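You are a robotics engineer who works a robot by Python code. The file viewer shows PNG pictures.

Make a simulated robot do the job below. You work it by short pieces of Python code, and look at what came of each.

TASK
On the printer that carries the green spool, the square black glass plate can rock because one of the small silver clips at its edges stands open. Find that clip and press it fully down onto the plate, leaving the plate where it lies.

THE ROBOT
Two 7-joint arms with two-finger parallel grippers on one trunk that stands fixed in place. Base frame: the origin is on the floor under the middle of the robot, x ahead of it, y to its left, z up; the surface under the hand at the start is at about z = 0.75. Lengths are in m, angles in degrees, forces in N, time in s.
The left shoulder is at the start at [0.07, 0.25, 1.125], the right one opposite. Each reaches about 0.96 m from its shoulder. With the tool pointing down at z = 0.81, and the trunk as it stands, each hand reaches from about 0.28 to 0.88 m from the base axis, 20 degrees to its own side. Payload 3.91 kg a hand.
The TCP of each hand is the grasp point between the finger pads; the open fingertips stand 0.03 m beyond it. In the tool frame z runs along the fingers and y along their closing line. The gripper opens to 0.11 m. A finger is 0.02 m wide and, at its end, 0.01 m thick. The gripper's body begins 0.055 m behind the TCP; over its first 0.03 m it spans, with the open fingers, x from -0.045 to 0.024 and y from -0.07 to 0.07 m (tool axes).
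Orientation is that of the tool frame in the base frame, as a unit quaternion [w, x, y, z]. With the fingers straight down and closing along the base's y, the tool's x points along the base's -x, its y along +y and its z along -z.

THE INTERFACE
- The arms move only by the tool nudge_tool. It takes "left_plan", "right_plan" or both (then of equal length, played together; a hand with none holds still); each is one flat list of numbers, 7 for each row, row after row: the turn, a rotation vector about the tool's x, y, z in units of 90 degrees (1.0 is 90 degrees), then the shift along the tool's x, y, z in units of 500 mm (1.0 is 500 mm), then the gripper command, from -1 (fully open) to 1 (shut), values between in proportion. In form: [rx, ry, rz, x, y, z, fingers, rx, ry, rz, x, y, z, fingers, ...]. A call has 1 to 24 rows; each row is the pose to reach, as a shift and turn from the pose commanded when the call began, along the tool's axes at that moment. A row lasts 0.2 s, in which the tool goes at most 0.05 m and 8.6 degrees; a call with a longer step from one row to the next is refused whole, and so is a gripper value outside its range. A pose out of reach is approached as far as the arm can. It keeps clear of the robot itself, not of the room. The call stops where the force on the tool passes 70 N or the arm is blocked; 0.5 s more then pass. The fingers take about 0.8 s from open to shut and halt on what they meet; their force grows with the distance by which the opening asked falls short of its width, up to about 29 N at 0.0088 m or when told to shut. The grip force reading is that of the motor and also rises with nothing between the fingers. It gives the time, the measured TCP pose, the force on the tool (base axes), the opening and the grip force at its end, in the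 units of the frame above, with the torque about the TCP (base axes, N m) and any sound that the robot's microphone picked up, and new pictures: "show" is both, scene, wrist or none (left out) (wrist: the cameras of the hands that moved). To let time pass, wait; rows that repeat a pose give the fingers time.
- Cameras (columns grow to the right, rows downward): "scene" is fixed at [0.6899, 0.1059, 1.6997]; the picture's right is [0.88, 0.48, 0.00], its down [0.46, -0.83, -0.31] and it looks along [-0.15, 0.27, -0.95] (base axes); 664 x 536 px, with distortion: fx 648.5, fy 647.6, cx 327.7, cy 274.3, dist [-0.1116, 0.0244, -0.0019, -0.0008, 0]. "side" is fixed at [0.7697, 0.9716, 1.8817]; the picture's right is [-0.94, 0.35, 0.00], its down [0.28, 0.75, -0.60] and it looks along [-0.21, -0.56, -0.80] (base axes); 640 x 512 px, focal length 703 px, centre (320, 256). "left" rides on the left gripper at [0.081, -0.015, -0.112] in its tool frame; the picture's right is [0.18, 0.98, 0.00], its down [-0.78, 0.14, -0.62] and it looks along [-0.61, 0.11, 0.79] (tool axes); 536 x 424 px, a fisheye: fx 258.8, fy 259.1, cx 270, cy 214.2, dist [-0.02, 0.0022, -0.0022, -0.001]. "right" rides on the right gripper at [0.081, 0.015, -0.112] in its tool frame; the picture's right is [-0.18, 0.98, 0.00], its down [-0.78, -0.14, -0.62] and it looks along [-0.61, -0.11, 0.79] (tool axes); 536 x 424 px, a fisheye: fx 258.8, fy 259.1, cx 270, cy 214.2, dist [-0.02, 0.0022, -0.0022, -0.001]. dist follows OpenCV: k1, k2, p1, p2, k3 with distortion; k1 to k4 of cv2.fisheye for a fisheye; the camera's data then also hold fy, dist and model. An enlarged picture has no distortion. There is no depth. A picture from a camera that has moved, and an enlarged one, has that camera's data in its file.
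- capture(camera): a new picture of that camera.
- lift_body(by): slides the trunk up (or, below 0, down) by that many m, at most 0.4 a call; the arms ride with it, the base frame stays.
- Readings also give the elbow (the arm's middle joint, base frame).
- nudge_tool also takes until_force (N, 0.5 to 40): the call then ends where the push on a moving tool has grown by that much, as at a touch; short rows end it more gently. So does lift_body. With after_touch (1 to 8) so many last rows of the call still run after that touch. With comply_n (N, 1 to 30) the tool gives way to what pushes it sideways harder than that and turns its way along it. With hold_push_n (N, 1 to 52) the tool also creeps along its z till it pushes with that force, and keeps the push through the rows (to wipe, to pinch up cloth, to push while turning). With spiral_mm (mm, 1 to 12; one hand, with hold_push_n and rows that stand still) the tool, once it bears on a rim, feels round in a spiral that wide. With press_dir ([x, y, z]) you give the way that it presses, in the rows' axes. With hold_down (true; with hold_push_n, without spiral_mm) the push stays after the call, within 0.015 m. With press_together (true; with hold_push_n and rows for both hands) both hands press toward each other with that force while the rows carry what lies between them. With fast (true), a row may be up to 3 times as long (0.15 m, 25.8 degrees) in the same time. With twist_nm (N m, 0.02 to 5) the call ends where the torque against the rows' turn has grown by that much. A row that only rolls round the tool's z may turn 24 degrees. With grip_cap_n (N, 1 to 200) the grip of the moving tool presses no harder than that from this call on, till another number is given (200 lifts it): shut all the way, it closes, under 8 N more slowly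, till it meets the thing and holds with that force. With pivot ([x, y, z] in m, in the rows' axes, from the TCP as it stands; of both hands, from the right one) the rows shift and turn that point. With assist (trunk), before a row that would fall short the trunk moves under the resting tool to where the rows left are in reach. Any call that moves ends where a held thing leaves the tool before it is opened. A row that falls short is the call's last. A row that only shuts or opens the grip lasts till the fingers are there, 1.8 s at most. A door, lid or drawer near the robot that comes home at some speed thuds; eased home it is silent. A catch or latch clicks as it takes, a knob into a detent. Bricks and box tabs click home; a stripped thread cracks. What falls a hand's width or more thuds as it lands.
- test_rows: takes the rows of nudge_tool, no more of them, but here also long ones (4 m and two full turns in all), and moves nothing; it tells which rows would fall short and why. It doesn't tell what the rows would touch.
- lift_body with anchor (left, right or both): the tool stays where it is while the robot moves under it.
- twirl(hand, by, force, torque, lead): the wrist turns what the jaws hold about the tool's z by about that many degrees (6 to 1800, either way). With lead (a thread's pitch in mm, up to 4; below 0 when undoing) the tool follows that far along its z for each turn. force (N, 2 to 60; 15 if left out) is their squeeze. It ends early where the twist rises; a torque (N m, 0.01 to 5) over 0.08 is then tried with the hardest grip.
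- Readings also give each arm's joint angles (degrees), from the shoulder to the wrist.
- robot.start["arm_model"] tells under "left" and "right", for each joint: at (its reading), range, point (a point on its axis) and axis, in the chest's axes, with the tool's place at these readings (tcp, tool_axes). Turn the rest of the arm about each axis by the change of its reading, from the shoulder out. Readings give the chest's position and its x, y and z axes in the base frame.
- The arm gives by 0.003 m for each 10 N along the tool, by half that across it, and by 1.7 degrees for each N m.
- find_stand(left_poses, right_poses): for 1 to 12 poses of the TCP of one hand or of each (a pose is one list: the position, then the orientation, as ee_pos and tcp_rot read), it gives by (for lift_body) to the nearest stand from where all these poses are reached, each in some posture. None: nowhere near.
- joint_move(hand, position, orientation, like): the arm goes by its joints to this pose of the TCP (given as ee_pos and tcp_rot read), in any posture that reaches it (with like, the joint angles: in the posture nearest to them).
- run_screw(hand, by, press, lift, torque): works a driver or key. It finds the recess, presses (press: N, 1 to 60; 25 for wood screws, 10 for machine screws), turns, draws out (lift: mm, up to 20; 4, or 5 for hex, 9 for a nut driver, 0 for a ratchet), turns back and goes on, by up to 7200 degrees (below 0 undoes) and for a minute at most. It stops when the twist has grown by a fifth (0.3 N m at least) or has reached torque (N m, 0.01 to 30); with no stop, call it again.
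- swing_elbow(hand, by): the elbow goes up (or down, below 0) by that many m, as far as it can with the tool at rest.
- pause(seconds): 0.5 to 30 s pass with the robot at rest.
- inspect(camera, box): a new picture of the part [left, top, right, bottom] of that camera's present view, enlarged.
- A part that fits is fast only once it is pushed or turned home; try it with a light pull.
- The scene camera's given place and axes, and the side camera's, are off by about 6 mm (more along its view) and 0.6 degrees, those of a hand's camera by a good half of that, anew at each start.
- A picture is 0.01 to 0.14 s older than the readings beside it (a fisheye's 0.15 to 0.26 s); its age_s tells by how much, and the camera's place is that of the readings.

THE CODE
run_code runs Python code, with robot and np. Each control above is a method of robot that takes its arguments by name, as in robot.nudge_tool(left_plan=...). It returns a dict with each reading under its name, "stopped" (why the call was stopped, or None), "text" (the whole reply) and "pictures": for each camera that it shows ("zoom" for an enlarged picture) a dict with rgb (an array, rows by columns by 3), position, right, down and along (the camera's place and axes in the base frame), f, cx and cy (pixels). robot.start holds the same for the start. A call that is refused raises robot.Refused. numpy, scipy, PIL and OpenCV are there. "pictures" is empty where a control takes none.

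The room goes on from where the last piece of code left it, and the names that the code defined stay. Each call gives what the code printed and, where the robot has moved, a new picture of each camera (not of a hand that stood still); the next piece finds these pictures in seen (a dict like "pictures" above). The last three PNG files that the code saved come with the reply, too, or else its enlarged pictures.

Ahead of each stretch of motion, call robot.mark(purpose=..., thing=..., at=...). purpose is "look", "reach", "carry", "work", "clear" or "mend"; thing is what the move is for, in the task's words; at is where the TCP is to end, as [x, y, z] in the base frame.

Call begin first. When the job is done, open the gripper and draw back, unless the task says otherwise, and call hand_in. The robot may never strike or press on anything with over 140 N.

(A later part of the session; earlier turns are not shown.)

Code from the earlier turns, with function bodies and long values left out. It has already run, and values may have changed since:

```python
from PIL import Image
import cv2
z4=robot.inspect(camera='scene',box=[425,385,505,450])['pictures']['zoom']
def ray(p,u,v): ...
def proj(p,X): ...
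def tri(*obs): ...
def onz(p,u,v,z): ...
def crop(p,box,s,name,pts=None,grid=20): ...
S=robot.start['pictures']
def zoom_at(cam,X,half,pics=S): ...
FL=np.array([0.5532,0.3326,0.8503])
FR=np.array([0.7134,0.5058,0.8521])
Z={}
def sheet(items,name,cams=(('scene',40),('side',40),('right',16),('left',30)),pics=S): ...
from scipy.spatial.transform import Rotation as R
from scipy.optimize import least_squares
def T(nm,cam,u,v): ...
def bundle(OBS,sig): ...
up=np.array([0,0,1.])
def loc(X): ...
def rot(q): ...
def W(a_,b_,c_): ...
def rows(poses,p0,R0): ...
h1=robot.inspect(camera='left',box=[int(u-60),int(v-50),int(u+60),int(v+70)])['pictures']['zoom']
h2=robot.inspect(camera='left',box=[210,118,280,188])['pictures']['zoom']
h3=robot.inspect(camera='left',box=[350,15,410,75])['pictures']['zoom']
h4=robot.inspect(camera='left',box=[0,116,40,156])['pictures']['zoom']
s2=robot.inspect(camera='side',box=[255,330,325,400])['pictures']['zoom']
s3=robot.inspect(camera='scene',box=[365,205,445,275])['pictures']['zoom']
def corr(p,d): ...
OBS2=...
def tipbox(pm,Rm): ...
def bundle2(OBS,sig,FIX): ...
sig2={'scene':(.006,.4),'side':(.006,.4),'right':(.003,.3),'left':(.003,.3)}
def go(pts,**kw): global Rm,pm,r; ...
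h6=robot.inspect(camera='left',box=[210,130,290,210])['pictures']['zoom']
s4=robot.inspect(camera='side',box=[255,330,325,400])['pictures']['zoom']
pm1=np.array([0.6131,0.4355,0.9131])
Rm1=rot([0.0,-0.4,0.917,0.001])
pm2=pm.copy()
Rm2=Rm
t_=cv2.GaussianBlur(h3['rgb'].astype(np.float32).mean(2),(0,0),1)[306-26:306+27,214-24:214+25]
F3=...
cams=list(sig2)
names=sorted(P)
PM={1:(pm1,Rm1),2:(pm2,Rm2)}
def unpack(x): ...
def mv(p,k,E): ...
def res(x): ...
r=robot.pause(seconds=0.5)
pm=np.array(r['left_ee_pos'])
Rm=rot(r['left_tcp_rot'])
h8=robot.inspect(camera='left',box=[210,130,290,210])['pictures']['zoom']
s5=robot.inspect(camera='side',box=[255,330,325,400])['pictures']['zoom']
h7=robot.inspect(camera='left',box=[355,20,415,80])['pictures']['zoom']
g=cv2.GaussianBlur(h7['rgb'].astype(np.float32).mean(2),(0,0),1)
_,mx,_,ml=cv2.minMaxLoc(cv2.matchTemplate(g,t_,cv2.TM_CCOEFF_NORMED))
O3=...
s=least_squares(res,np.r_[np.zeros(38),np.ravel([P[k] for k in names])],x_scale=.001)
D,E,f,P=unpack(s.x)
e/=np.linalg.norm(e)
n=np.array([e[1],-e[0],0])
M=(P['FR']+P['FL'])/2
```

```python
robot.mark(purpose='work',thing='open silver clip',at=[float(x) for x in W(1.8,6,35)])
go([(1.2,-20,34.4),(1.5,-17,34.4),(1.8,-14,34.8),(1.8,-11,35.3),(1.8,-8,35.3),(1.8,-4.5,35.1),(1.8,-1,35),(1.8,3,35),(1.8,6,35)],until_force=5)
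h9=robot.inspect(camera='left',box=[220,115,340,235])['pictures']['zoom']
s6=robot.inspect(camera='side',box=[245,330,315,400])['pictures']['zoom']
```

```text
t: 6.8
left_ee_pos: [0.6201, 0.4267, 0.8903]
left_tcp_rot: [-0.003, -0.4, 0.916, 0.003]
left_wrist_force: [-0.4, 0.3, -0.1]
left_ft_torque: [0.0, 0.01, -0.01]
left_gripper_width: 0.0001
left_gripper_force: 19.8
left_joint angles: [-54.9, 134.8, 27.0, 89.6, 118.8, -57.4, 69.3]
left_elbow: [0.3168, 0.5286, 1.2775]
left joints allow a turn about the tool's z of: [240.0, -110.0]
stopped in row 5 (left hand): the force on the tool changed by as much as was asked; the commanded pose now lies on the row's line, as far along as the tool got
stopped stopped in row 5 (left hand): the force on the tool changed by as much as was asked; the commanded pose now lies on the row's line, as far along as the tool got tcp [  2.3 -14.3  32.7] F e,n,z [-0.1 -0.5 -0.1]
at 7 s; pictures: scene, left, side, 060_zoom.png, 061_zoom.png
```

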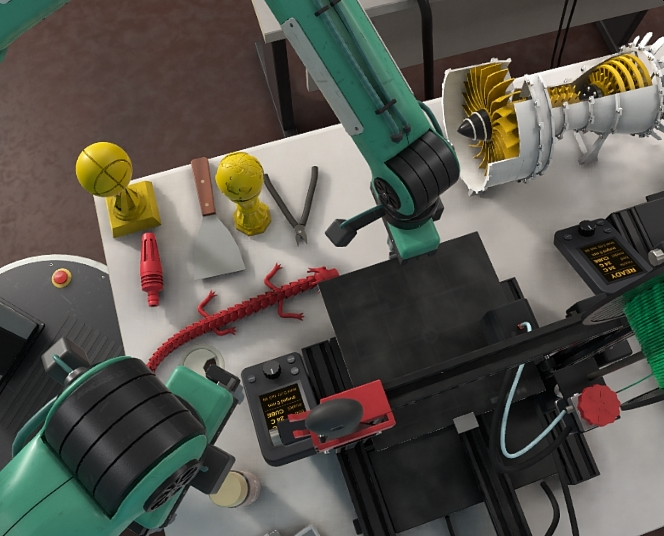

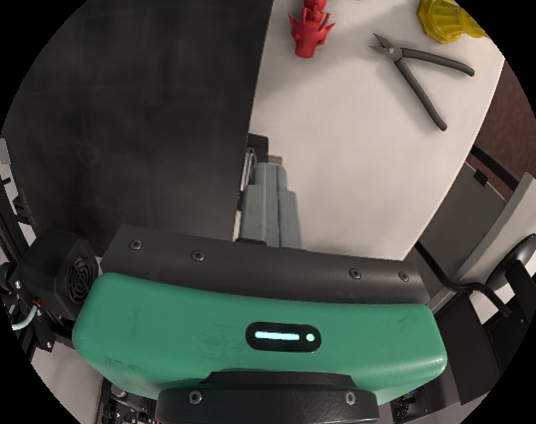

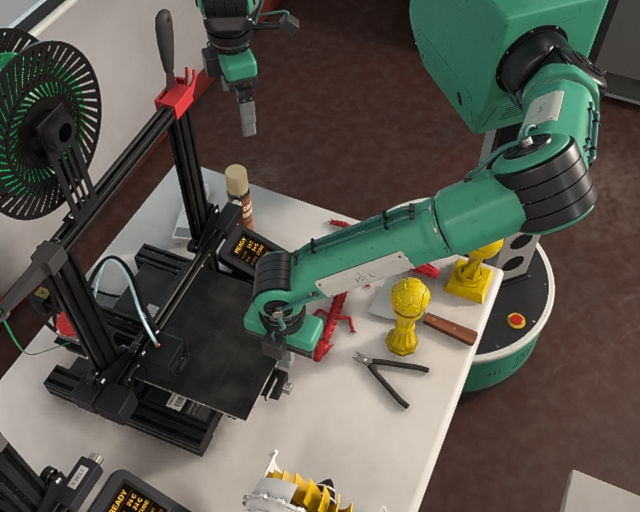

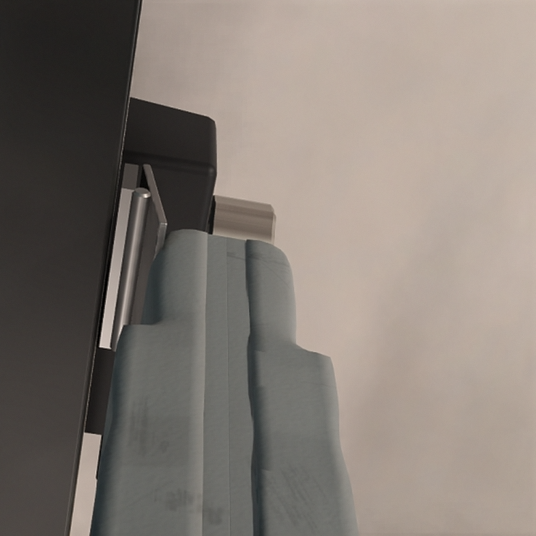

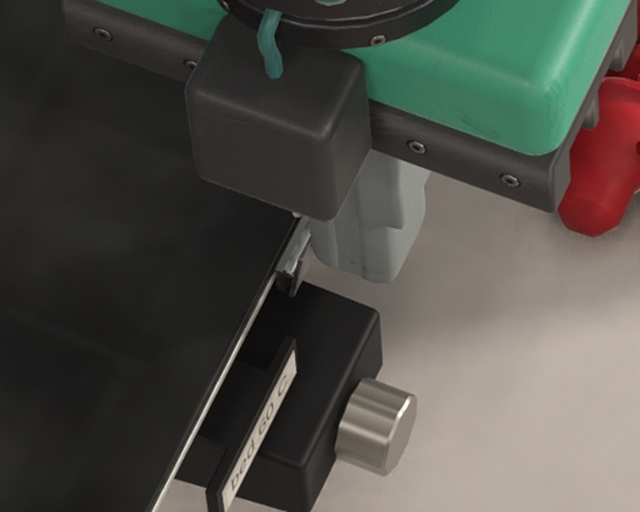

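```python
def zoomS(nm,cam,X,h=40):
    return zoom_at(cam,X,h)
def cmp_sheet():
    new={'FLs':zoom_at('scene',FL,40),'FRs':zoom_at('scene',FR,40),'FRd':zoom_at('side',FR,40),'rc':robot.inspect(camera='scene',box=[425,385,505,450])['pictures']['zoom']}
    old={'FLs':Z['FL','scene'],'FRs':Z['FR','scene'],'FRd':Z['FR','side'],'rc':z4}
    cen={'FLs':(129+182,134+118),'FRs':(136+182,124+118),'FRd':(143+170,157+106),'rc':(385,200)}
    rows_=[[],[]]
    for k in new:
        u,v=cen[k];A=old[k]['rgb'].astype(np.float32).mean(2);B=new[k]['rgb'].astype(np.float32).mean(2)
        _,mx,_,ml=cv2.minMaxLoc(cv2.matchTemplate(B,A[v-18:v+19,u-18:u+19],cv2.TM_CCOEFF_NORMED))
        cam='side' if k=='FRd' else 'scene'
        d=onz(corr(new[k],D[cam]),ml[0]+18,ml[1]+18,M[2])-onz(corr(old[k],D[cam]),u,v,M[2])
        print(k,round(mx,2),'shift e,n mm',np.round([1000*d@e,1000*d@n],1))
        for i,p in enumerate((old[k],new[k])):
            H,W_=p['rgb'].shape[:2];rows_[i].append(p['rgb'][H//2-150:H//2+150,W_//2-150:W_//2+150])
    Image.fromarray(np.vstack([np.hstack(x) for x in rows_])).save('c.png')
cmp_sheet()
h10=robot.inspect(camera='left',box=[225,135,285,195])['pictures']['zoom']
crop(h10,(120,60,420,400),3,'a.png')
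crop(s6,(240,170,400,320),5,'b.png')
```

```text
FLs 0.6 shift e,n mm [-47.7  -8.2]
FRs 0.99 shift e,n mm [-0.   3.3]
FRd 1.0 shift e,n mm [0.  3.5]
rc 0.98 shift e,n mm [-0.1  3.4]
at 7 s; pictures: c.png, a.png, b.png
```

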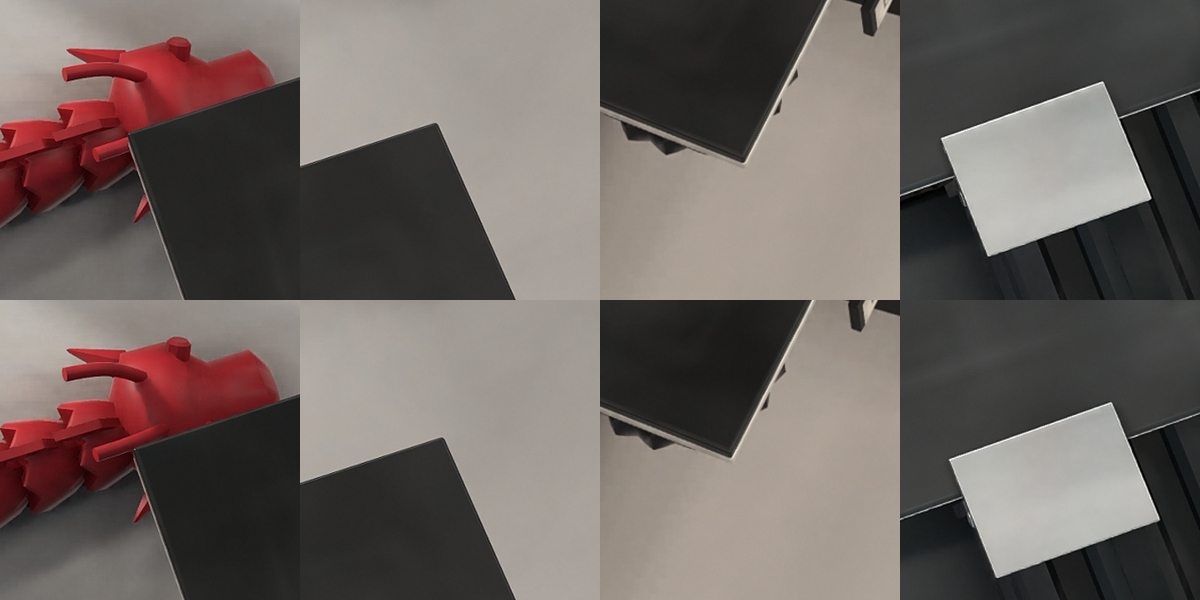

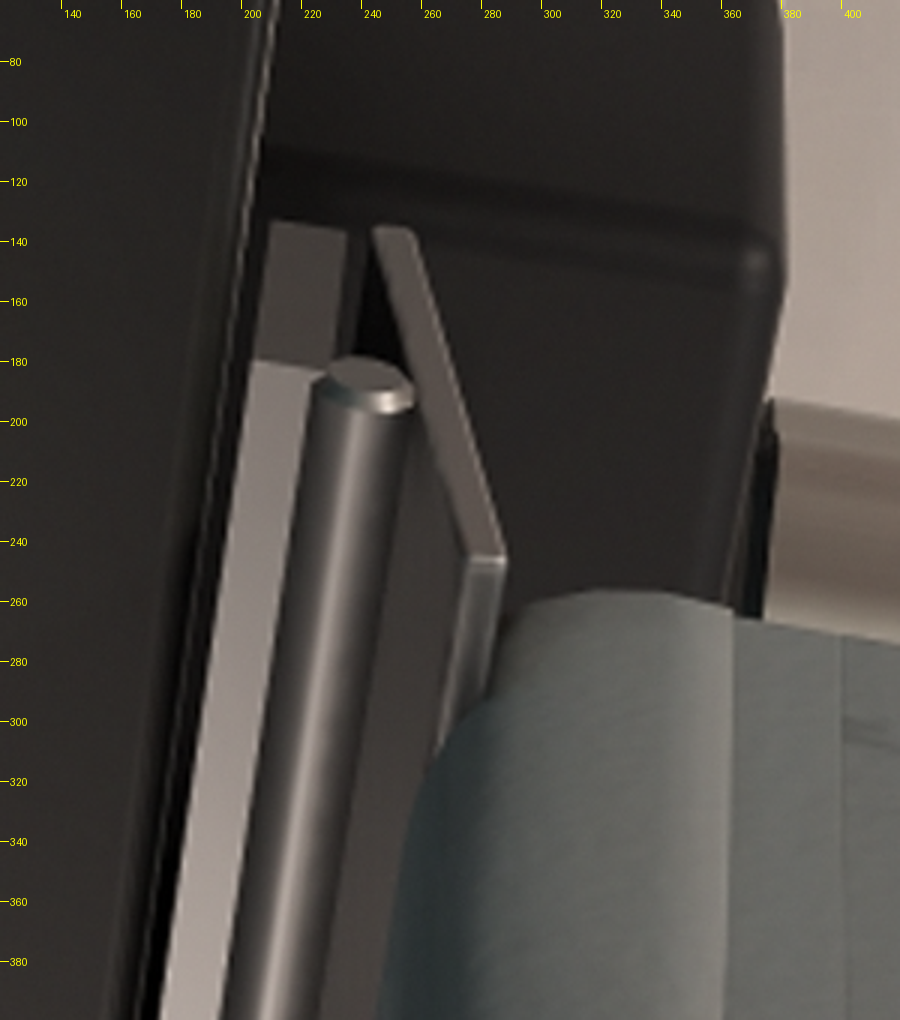

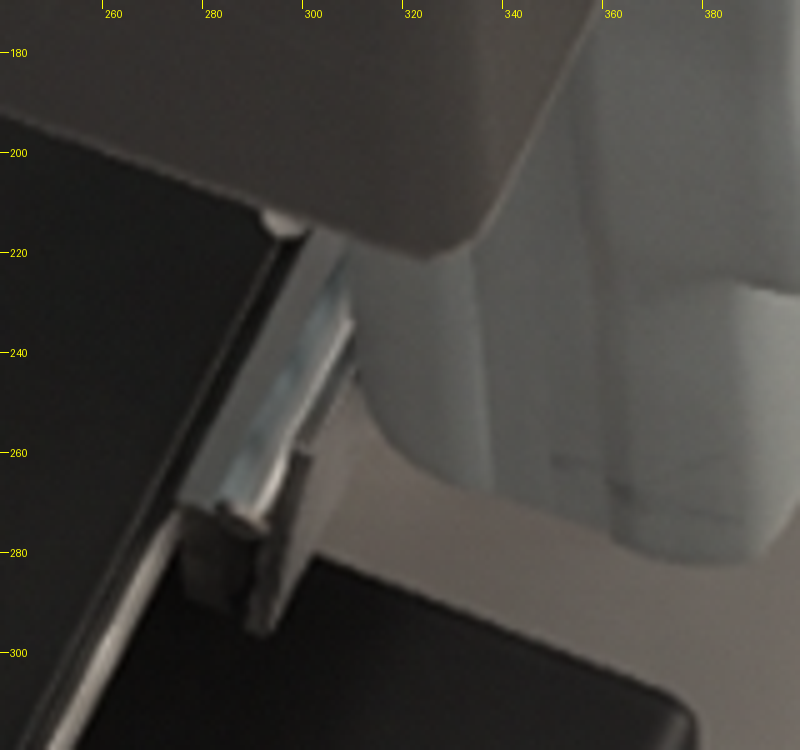

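```python
robot.mark(purpose='work',thing='open silver clip',at=[float(x) for x in W(2.2,-6.3,37.1)])
go([(2.3,-13.8,34.7),(2.3,-12.7,36.3),(2.2,-11.2,37.4),(2.2,-9.5,37.7),(2.2,-7.8,37.5),(2.2,-6.3,37.1)],until_force=5)
cmp_sheet()
h10=robot.inspect(camera='left',box=[225,135,285,195])['pictures']['zoom']
s6=robot.inspect(camera='side',box=[245,330,315,400])['pictures']['zoom']
crop(h10,(120,60,420,400),3,'a.png')
crop(s6,(240,170,400,320),5,'b.png')
```

```text
t: 8.4
left_ee_pos: [0.6215, 0.4251, 0.8942]
left_tcp_rot: [0.0, -0.4, 0.917, 0.0]
left_wrist_force: [-0.3, 2.1, -0.9]
left_ft_torque: [0.06, 0.0, -0.01]
left_gripper_width: 0.0001
left_gripper_force: 19.9
left_joint angles: [-54.6, 134.9, 27.2, 89.6, 118.9, -57.6, 69.4]
left_elbow: [0.3179, 0.5291, 1.2781]
left joints allow a turn about the tool's z of: [240.0, -110.0]
stopped in row 5 (left hand): the force on the tool changed by as much as was asked; the commanded pose now lies on the row's line, as far along as the tool got
stopped stopped in row 5 (left hand): the force on the tool changed by as much as was asked; the commanded pose now lies on the row's line, as far along as the tool got tcp [  2.1 -12.2  36.6] F e,n,z [ 1.3 -1.6 -0.9]
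FLs 0.6 shift e,n mm [-47.8  -8.5]
FRs 0.99 shift e,n mm [0.  5.2]
FRd 0.99 shift e,n mm [-0.1  5.1]
rc 0.99 shift e,n mm [0.1 5.2]
at 8 s; pictures: scene, left, side, c.png, a.png, b.png
```

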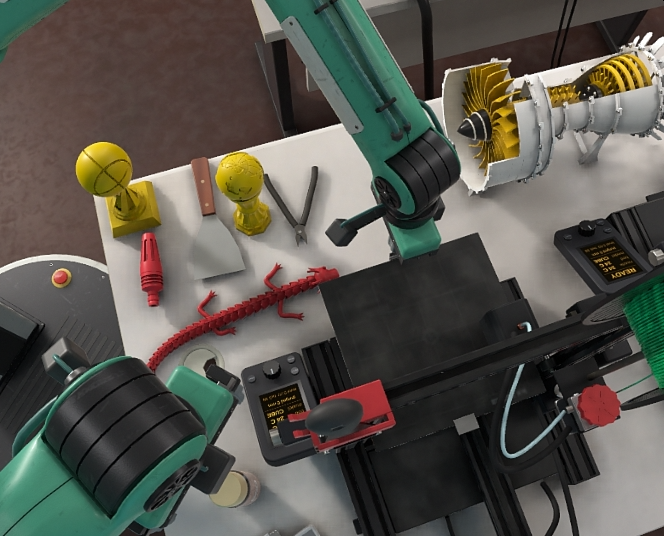

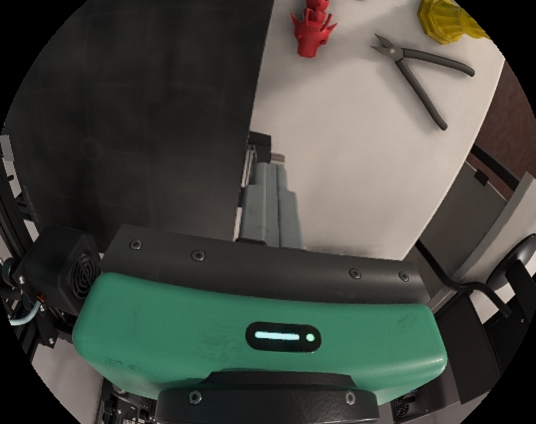

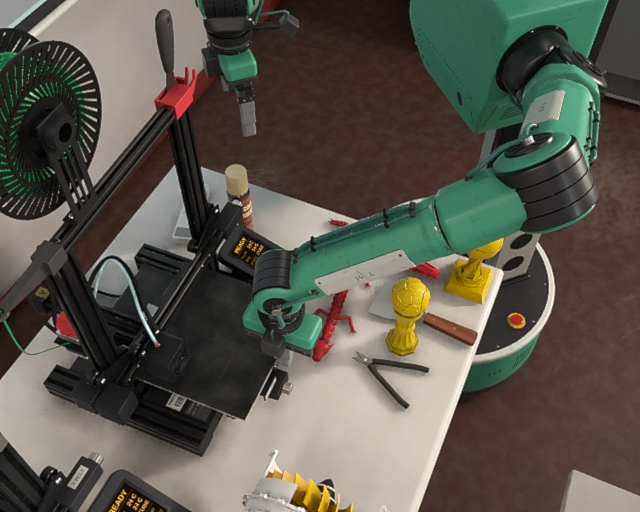

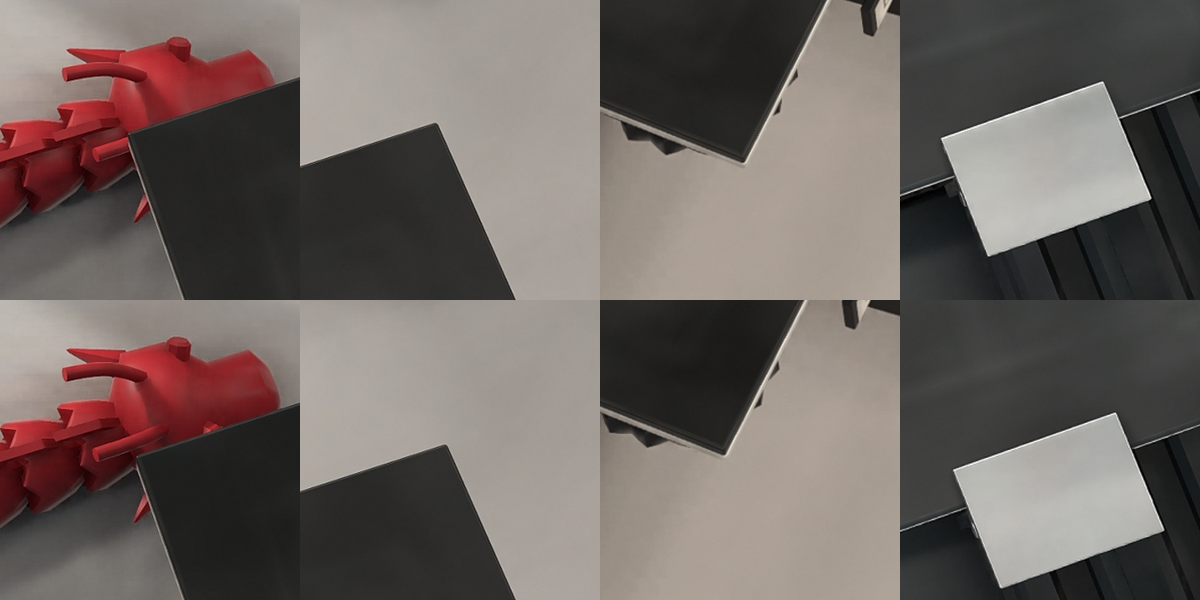

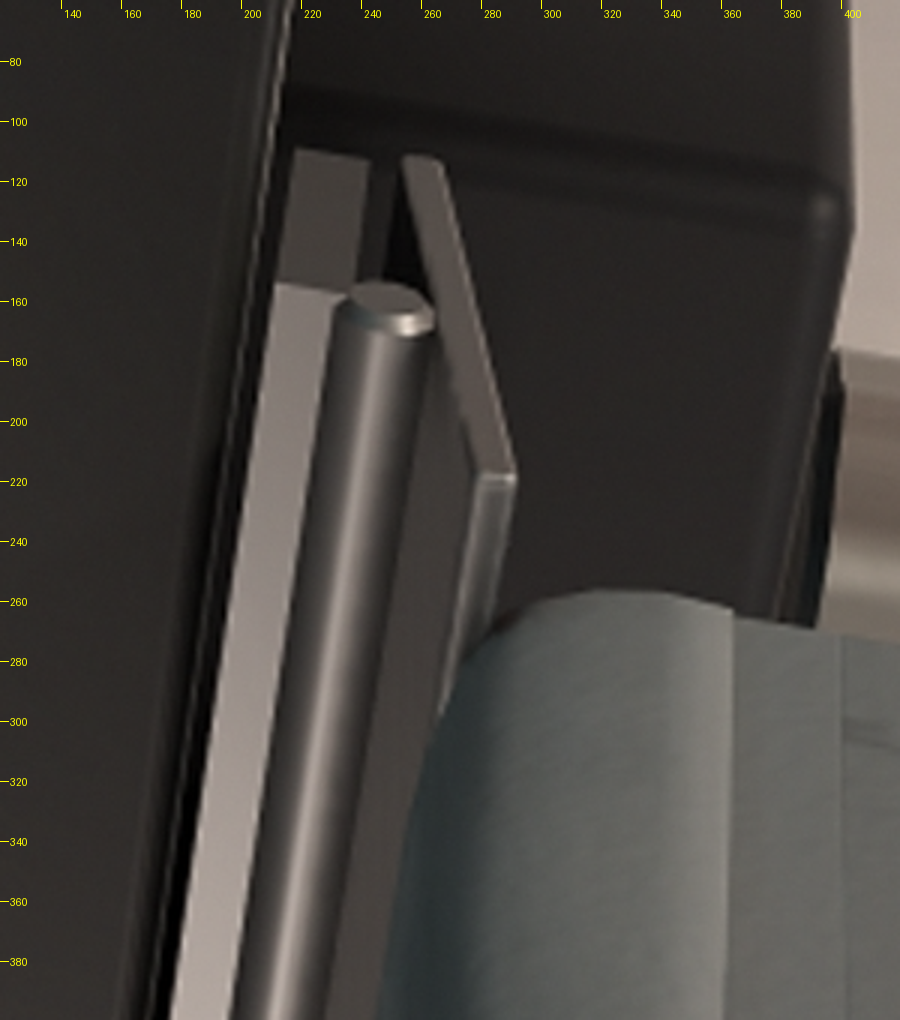

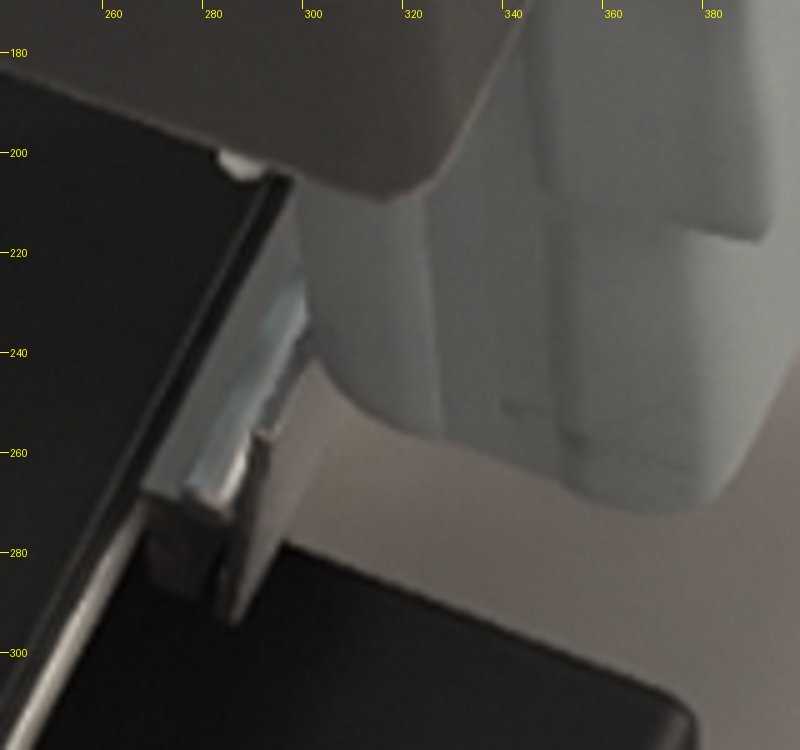

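```python
g1=robot.inspect(camera='side',box=[130,60,330,330])['pictures']['zoom']
g2=robot.inspect(camera='side',box=[160,180,310,320])['pictures']['zoom']
g3=robot.inspect(camera='scene',box=[230,320,430,500])['pictures']['zoom']
g4=robot.inspect(camera='scene',box=[310,150,470,290])['pictures']['zoom']
g5=robot.inspect(camera='right',box=[270,80,400,210])['pictures']['zoom']
Image.fromarray(np.hstack([g1['rgb'],g2['rgb']])).save('a.png')
Image.fromarray(np.hstack([g3['rgb'],g4['rgb']])).save('b.png')
Image.fromarray(g5['rgb']).save('c.png')
```

```text
at 8 s; pictures: a.png, b.png, c.png
```

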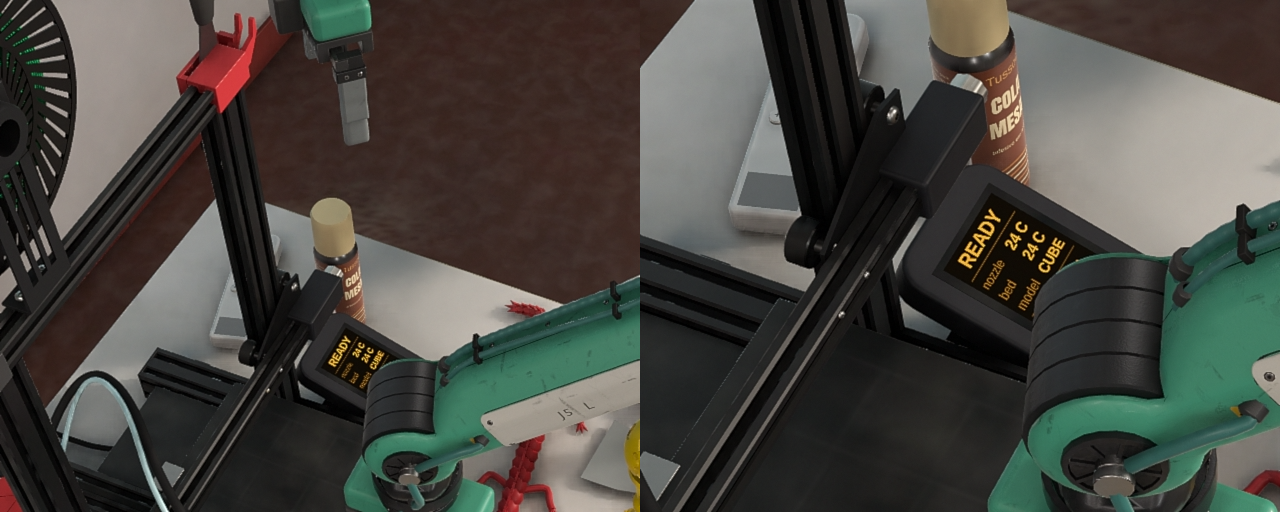

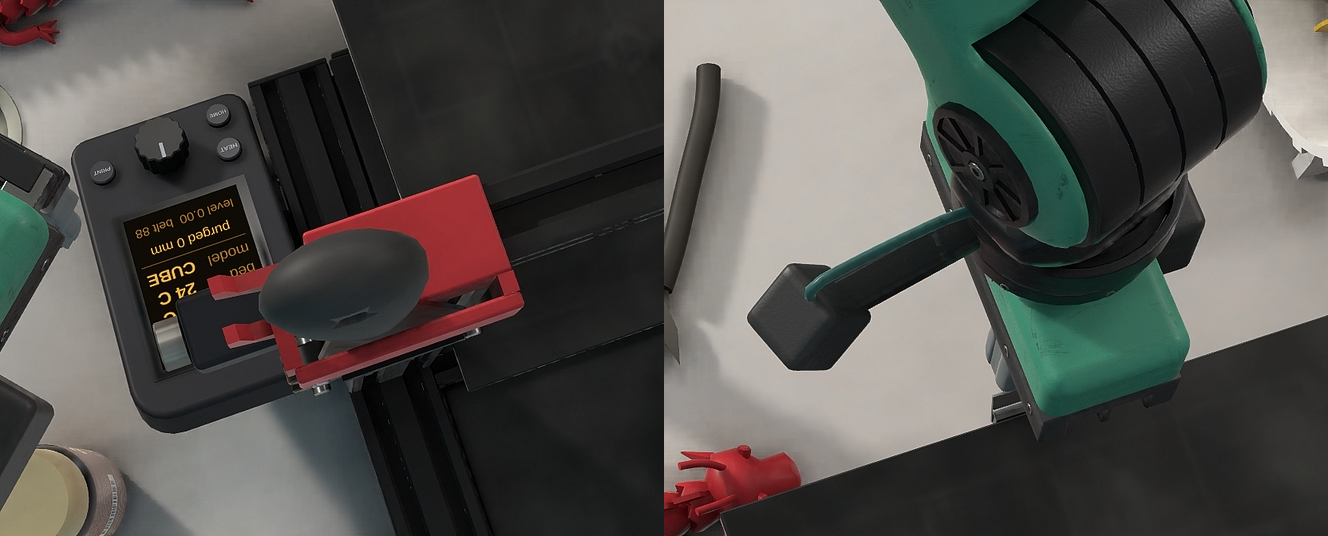

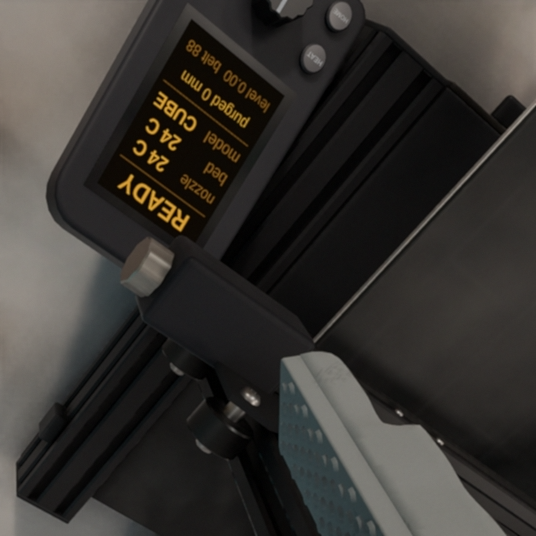

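```python
G1,G2=corr(g1,D['side']),corr(g2,D['side']);G3,G4=corr(g3,D['scene']),corr(g4,D['scene']);G5=corr(g5,D['right'])
for nm,ob in (('beam end front top',[(G2,984-640,97),(G3,177,299)]),('beam end back top',[(G2,934-640,81),(G3,192,365)]),('beam knob',[(G2,968-640,82),(G3,168,343),(G5,150,266)]),
  ('red corner',[(G1,216,91),(G3,475,177)]),('red hook',[(G1,252,18),(G3,214,287)]),('can top',[(G1,331,209),(G3,32,492)])):
    X,r_=tri(*ob);print(nm,loc(X),r_)
C={k:corr(S[k],D[k]) for k in S}
# hand outlines in the tool frame
pR=np.array(r['right_ee_pos']);RR=rot(r['right_tcp_rot'])
k1=robot.inspect(camera='side',box=[185,0,315,140])['pictures']['zoom']
k2=robot.inspect(camera='scene',box=[30,330,260,536])['pictures']['zoom']
Image.fromarray(np.hstack([k1['rgb'],k2['rgb'][:512]])).save('a.png')
print(robot.start['arm_model']['right'])
for uv in((84,316),(119,264),(205,313),(169,370),(126,370)):
    X=onz(G4,*uv,pm[2]+.125);print('left cam',loc(X))
print(loc(pR),loc(np.array(r['right_elbow'])))
```

```text
beam end front top [-220.7  170.4   71.5] [np.float64(0.3), np.float64(0.3)]
beam end back top [-222.   197.2   71. ] [np.float64(0.8), np.float64(0.8)]
beam knob [-229.4  184.2   67.3] [np.float64(0.7), np.float64(1.1), np.float64(0.6)]
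red corner [-128.6  199.6  362.9] [np.float64(0.7), np.float64(0.7)]
red hook [-198.1  205.6  376.7] [np.float64(1.1), np.float64(1.1)]
can top [-295.7  220.6   72.6] [np.float64(1.7), np.float64(1.7)]
{'at': [109.21, 6.34, -87.89, 78.24, -72.18, 97.74, -106.5], 'range': [[-66.0, 170.0], [-23.0, 147.0], [-147.0, 147.0], [2.0, 144.0], [-164.0, 164.0], [-115.0, 115.0], [-172.0, 172.0]], 'point': [[0.0664, -0.1766, 0.0002], [0.0664, -0.2522, 0.0001], [0.1789, -0.2655, 0.0396], [0.4432, -0.2767, 0.1335], [0.4944, -0.1705, 0.1561], [0.5651, 0.0685, 0.191], [0.5655, 0.0686, 0.136]], 'axis': [[0.0, -1.0, -0.0019], [0.3321, 0.0018, -0.9433], [0.9375, -0.111, 0.3298], [-0.3357, -0.0383, 0.9412], [0.2809, 0.9496, 0.1389], [-0.9587, 0.2843, -0.0051], [0.0061, 0.0027, -1.0]], 'slides': [False, False, False, False, False, False, False], 'tcp': [0.5663, 0.069, 0.001], 'tool_axes': [[-1.0, 0.0004, -0.0061], [0.0004, 1.0, 0.0027], [0.0061, 0.0027, -1.0]]}
left cam [-103.4   -0.3  161.6]
left cam [-88.3 -12.6 161.6]
left cam [-69.4  10.3 161.6]
left cam [-85.4  23.8 161.6]
left cam [-97.2  19.7 161.6]
[-288.2  193.2  265.3] [-632.3  337.1  400.2]
at 8 s; pictures: a.png
```

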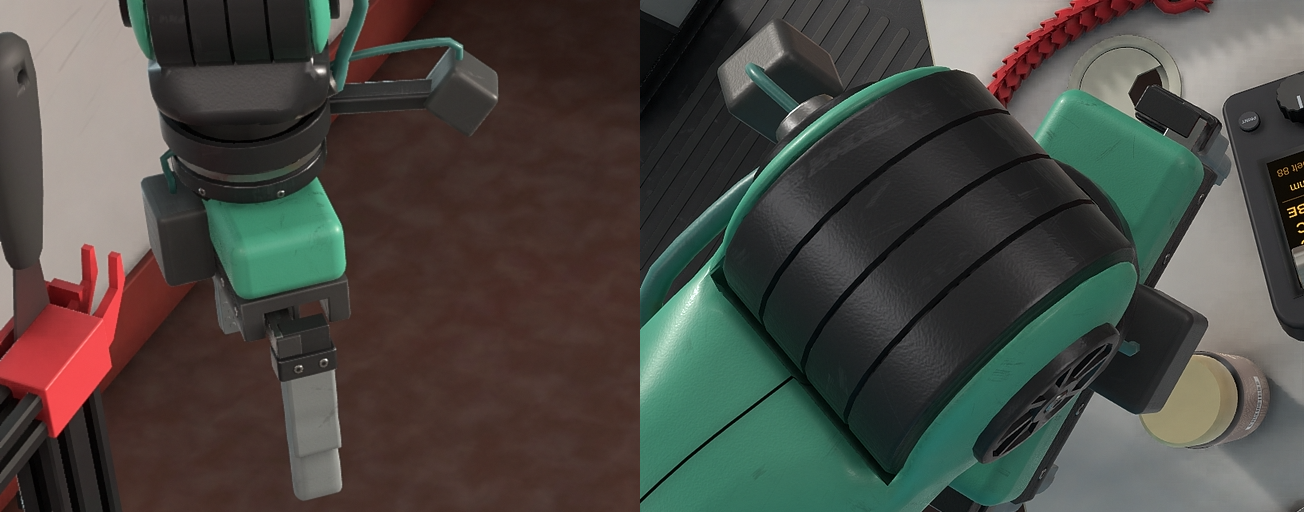

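```python
be=np.radians(42)
zt=np.sin(be)*e-np.cos(be)*up;xt=-np.cos(be)*e-np.sin(be)*up
RRw=R.from_matrix(np.column_stack([xt,np.cross(zt,xt),zt]))
edge=W(-98,68,5)
goalR=edge-0.03*zt-0.01*xt;print(goalR,loc(goalR))
dv=(RR.inv()*RRw).as_rotvec();print(np.degrees(np.linalg.norm(dv)))
c1=W(-275,110,230);c2=W(-150,68,90)
N=15;posesR=[]
for i in range(1,N+1):
    t=i/N;s_=t*t*(3-2*t)
    p=(1-s_)**3*pR+3*s_*(1-s_)**2*c1+3*s_**2*(1-s_)*c2+s_**3*goalR
    t2=min(1,i/13);s2_=t2*t2*(3-2*t2)
    posesR.append((p,RR*R.from_rotvec(dv*s2_),min(1,-1+2*i/8)))
planR=rows(posesR,pR,RR)
print(np.linalg.norm(np.diff([pR]+[q[0] for q in posesR],axis=0),axis=1))
def boxpts(x0,x1,y0,y1,z0,z1): return np.array([[x,y,z] for x in np.linspace(x0,x1,5) for y in np.linspace(y0,y1,5) for z in np.linspace(z0,z1,5)])
hand=np.vstack([boxpts(-.026,.026,-.07,.07,-.11,-.055),boxpts(-.048,0,-.02,.02,-.11,-.055),boxpts(-.05,.05,-.05,.05,-.24,-.11),boxpts(.065,.11,-.005,.035,-.14,-.095),boxpts(-.01,.01,-.02,.02,-.055,.03)])
obst={'beam':([-245,168,30],[200,215,100]),'upright':([-185,195,-100],[-120,235,390]),'holder':([-205,195,320],[-120,250,500]),'can':([-320,195,-100],[-270,245,78]),'lcd':([-265,60,-100],[-165,220,-10]),'leftcam':([-106,-15,130],[-60,45,180]),'lefthand':([-50,-80,85],[50,75,270])}
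for k,(lo,hi) in obst.items():
    dm=[]
    for p,Rr,g in posesR:
        Q=(p+Rr.apply(hand)-M)@np.column_stack([e,n,up])*1000
        dm.append(np.linalg.norm(np.maximum(0,np.maximum(np.array(lo)-Q,Q-np.array(hi))),axis=1).min())
    print(k,np.round(dm).astype(int))
print(robot.test_rows(right_plan=planR)['text'])
```

```text
[0.6036 0.2879 0.8915] [-110.6   68.    34. ]
62.439166052681735
[0.0035 0.01   0.016  0.0219 0.0277 0.0329 0.0365 0.0379 0.0367 0.033
 0.0273 0.0208 0.0141 0.0081 0.0027]
beam [136 131 124 111  92  72  59  55  50  32  28  29  30  30  30]
upright [33 38 50 56 60 58 62 47 42 48 53 56 57 57 57]
holder [ 13  22  35  43  50  54  57  67  78  88  96 102 107 110 111]
can [156 151 143 131 118 106 104 107  89  86  88  87  88  87  86]
lcd [244 240 231 217 197 174 148 121  94  73  63  62  50  43  41]
leftcam [213 206 194 176 152 126  99  73  57  44  30  20  19  20  20]
lefthand [196 191 184 174 165 156 144 120  97  78  68  67  68  63  62]
every row is in reach
at 8 s; pictures: scene, side
```

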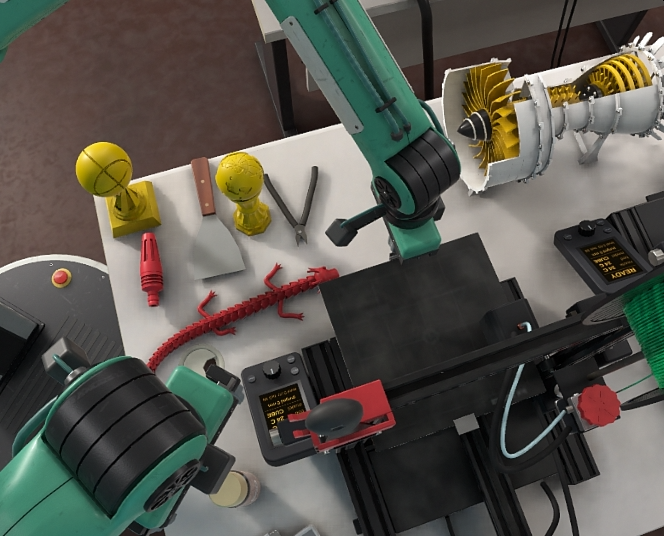

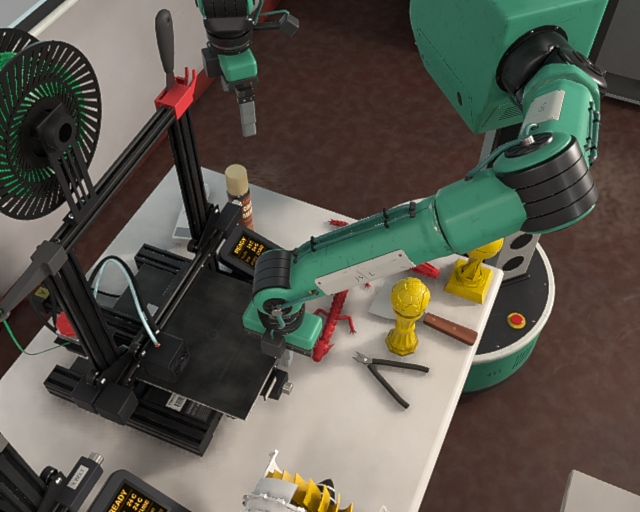

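```python
def report():
    global pm,Rm,pR,RR
    pm=np.array(r['left_ee_pos']);Rm=rot(r['left_tcp_rot']);pR=np.array(r['right_ee_pos']);RR=rot(r['right_tcp_rot'])
    print(r['text'])
    for h,p in(('left',pm),('right',pR)):
        F=np.array(r[h+'_wrist_force']);print(h,'tcp',loc(p),'F e,n,z',np.round([F@e,F@n,F[2]],1))
robot.mark(purpose='reach',thing='glass plate, to steady the rolling bed',at=[float(x) for x in goalR])
r=robot.nudge_tool(right_plan=planR)
report();print('edge',loc(pR+RR.apply([.01,0,.03])))
cmp_sheet()
```

```text
t: 12.5
left_ee_pos: [0.6224, 0.4265, 0.8968]
left_tcp_rot: [0.0, -0.4, 0.916, 0.0]
left_wrist_force: [-0.6, 0.6, 0.1]
left_ft_torque: [0.04, 0.0, 0.02]
left_gripper_width: 0.0001
left_gripper_force: 19.7
left_joint angles: [-54.5, 134.8, 27.3, 89.6, 119.0, -57.8, 69.3]
left_elbow: [0.3155, 0.5296, 1.2798]
right_ee_pos: [0.6006, 0.2882, 0.891]
right_tcp_rot: [0.331, -0.369, 0.856, 0.143]
right_wrist_force: [-0.5, 0.4, 0.2]
right_ft_torque: [-0.02, -0.03, -0.02]
right_gripper_width: 0.0002
right_gripper_force: 22.4
right_joint angles: [89.4, -9.4, -103.3, 76.2, -122.6, 47.1, -123.9]
right_elbow: [0.4607, -0.1627, 1.1186]
right joints allow a turn about the tool's z of: [210.0, -60.0]
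trunk travel left (down, up): [-0.56, 0.38]
chest position: [0.0052, 0.0032, 1.1257]
chest axes: [[1.0, 0.0, -0.0042], [0.0, 1.0, -0.0021], [0.0042, 0.0021, 1.0]]
left tcp [  3.7 -12.5  39.2] F e,n,z [ 0.  -0.8  0.1]
right tcp [-112.4   65.6   33.4] F e,n,z [-0.  -0.6  0.2]
edge [-99.6  65.7   4.5]
FLs 0.65 shift e,n mm [-40.3 -25.6]
FRs 1.0 shift e,n mm [0.  5.2]
FRd 0.99 shift e,n mm [-0.1  5.1]
rc 0.98 shift e,n mm [0.1 5.2]
at 13 s; pictures: scene, right, side, c.png
```

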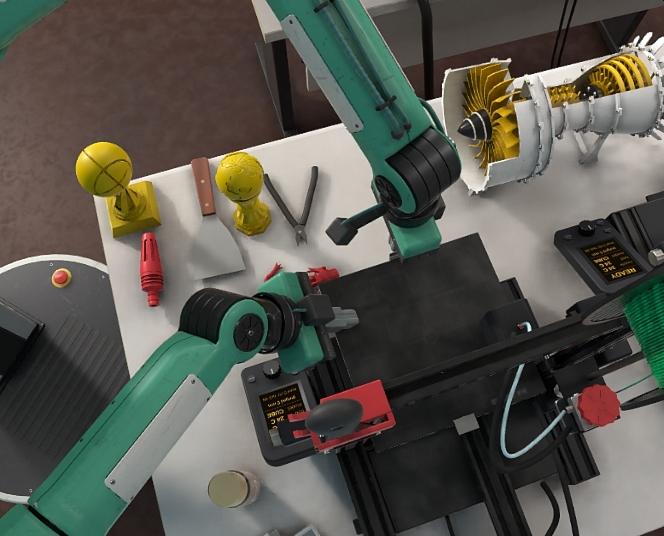

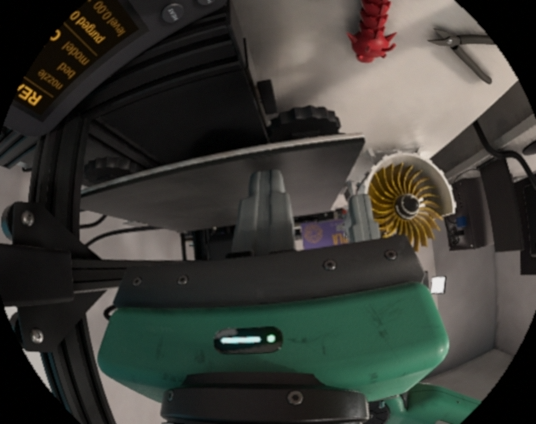

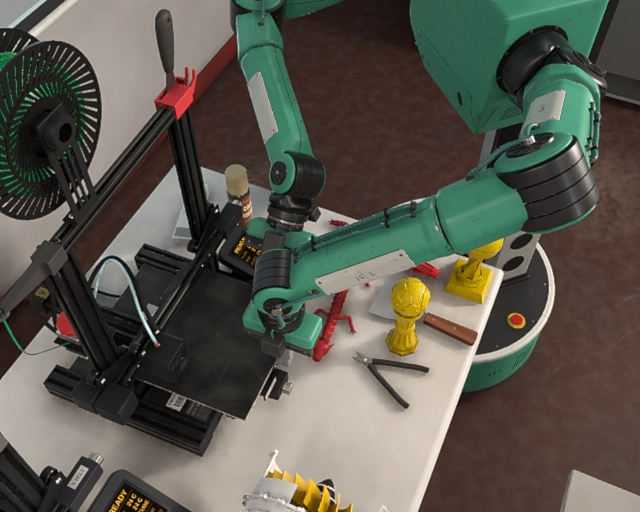

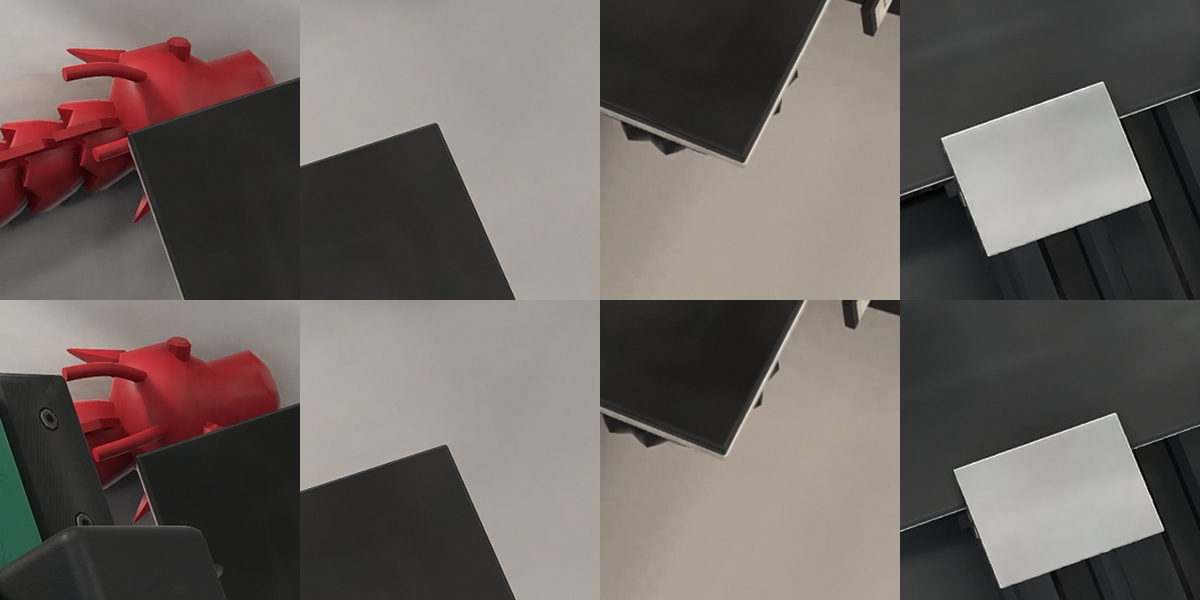

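```python
robot.mark(purpose='work',thing='glass plate, to steady the rolling bed',at=[float(x) for x in pR-0.005*up])
r=robot.nudge_tool(right_plan=[0,0,0,0,0,0,1]*5,hold_push_n=15,press_dir=[float(x) for x in RR.inv().apply(-up)],hold_down=True)
report();print('edge',loc(pR+RR.apply([.01,0,.03])))
cmp_sheet()
def look():
    global v1,h10
    v1=robot.inspect(camera='right',box=[322,168,382,228])['pictures']['zoom']
    h10=robot.inspect(camera='left',box=[225,125,305,205])['pictures']['zoom']
    Image.fromarray(np.hstack([v1['rgb'],h10['rgb']])).save('a.png')
look()
```

```text
t: 13.7
left_ee_pos: [0.6219, 0.4262, 0.897]
left_tcp_rot: [0.0, -0.4, 0.916, 0.0]
left_wrist_force: [0.0, -0.1, 0.1]
left_mean force: [-0.27, 0.41, 0.1]
left_ft_torque: [-0.02, 0.01, 0.0]
left_gripper_width: 0.0001
left_gripper_force: 20.5
left_joint angles: [-54.7, 134.9, 27.3, 89.4, 119.1, -57.7, 69.2]
left_elbow: [0.3146, 0.5299, 1.2805]
right_ee_pos: [0.6035, 0.2887, 0.8871]
right_tcp_rot: [0.338, -0.369, 0.853, 0.146]
right_wrist_force: [0.8, -0.7, 15.4]
right_mean force: [1.14, -0.05, 11.84]
right_still pressing with: 15
right_ft_torque: [0.14, -0.19, -0.03]
right_gripper_width: 0.0002
right_gripper_force: 22.9
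right_joint angles: [88.9, -9.3, -103.6, 76.1, -124.1, 46.4, -123.2]
right_elbow: [0.4607, -0.1667, 1.1133]
right joints allow a turn about the tool's z of: [210.0, -60.0]
trunk travel left (down, up): [-0.56, 0.38]
chest position: [0.0043, 0.0013, 1.125]
chest axes: [[1.0, 0.0, -0.0029], [0.0, 1.0, -0.0014], [0.0029, 0.0014, 1.0]]
left tcp [  3.2 -12.7  39.4] F e,n,z [-0.1  0.1  0.1]
right tcp [-110.1   67.4   29.5] F e,n,z [ 0.   1.1 15.4]
edge [-96.8  67.5   0.8]
FLs 0.66 shift e,n mm [-42.4 -23.7]
FRs 1.0 shift e,n mm [0.2 5.3]
FRd 1.0 shift e,n mm [0.2 5.3]
rc 0.98 shift e,n mm [0.1 5.2]
at 14 s; pictures: scene, right, side, c.png, a.png
```

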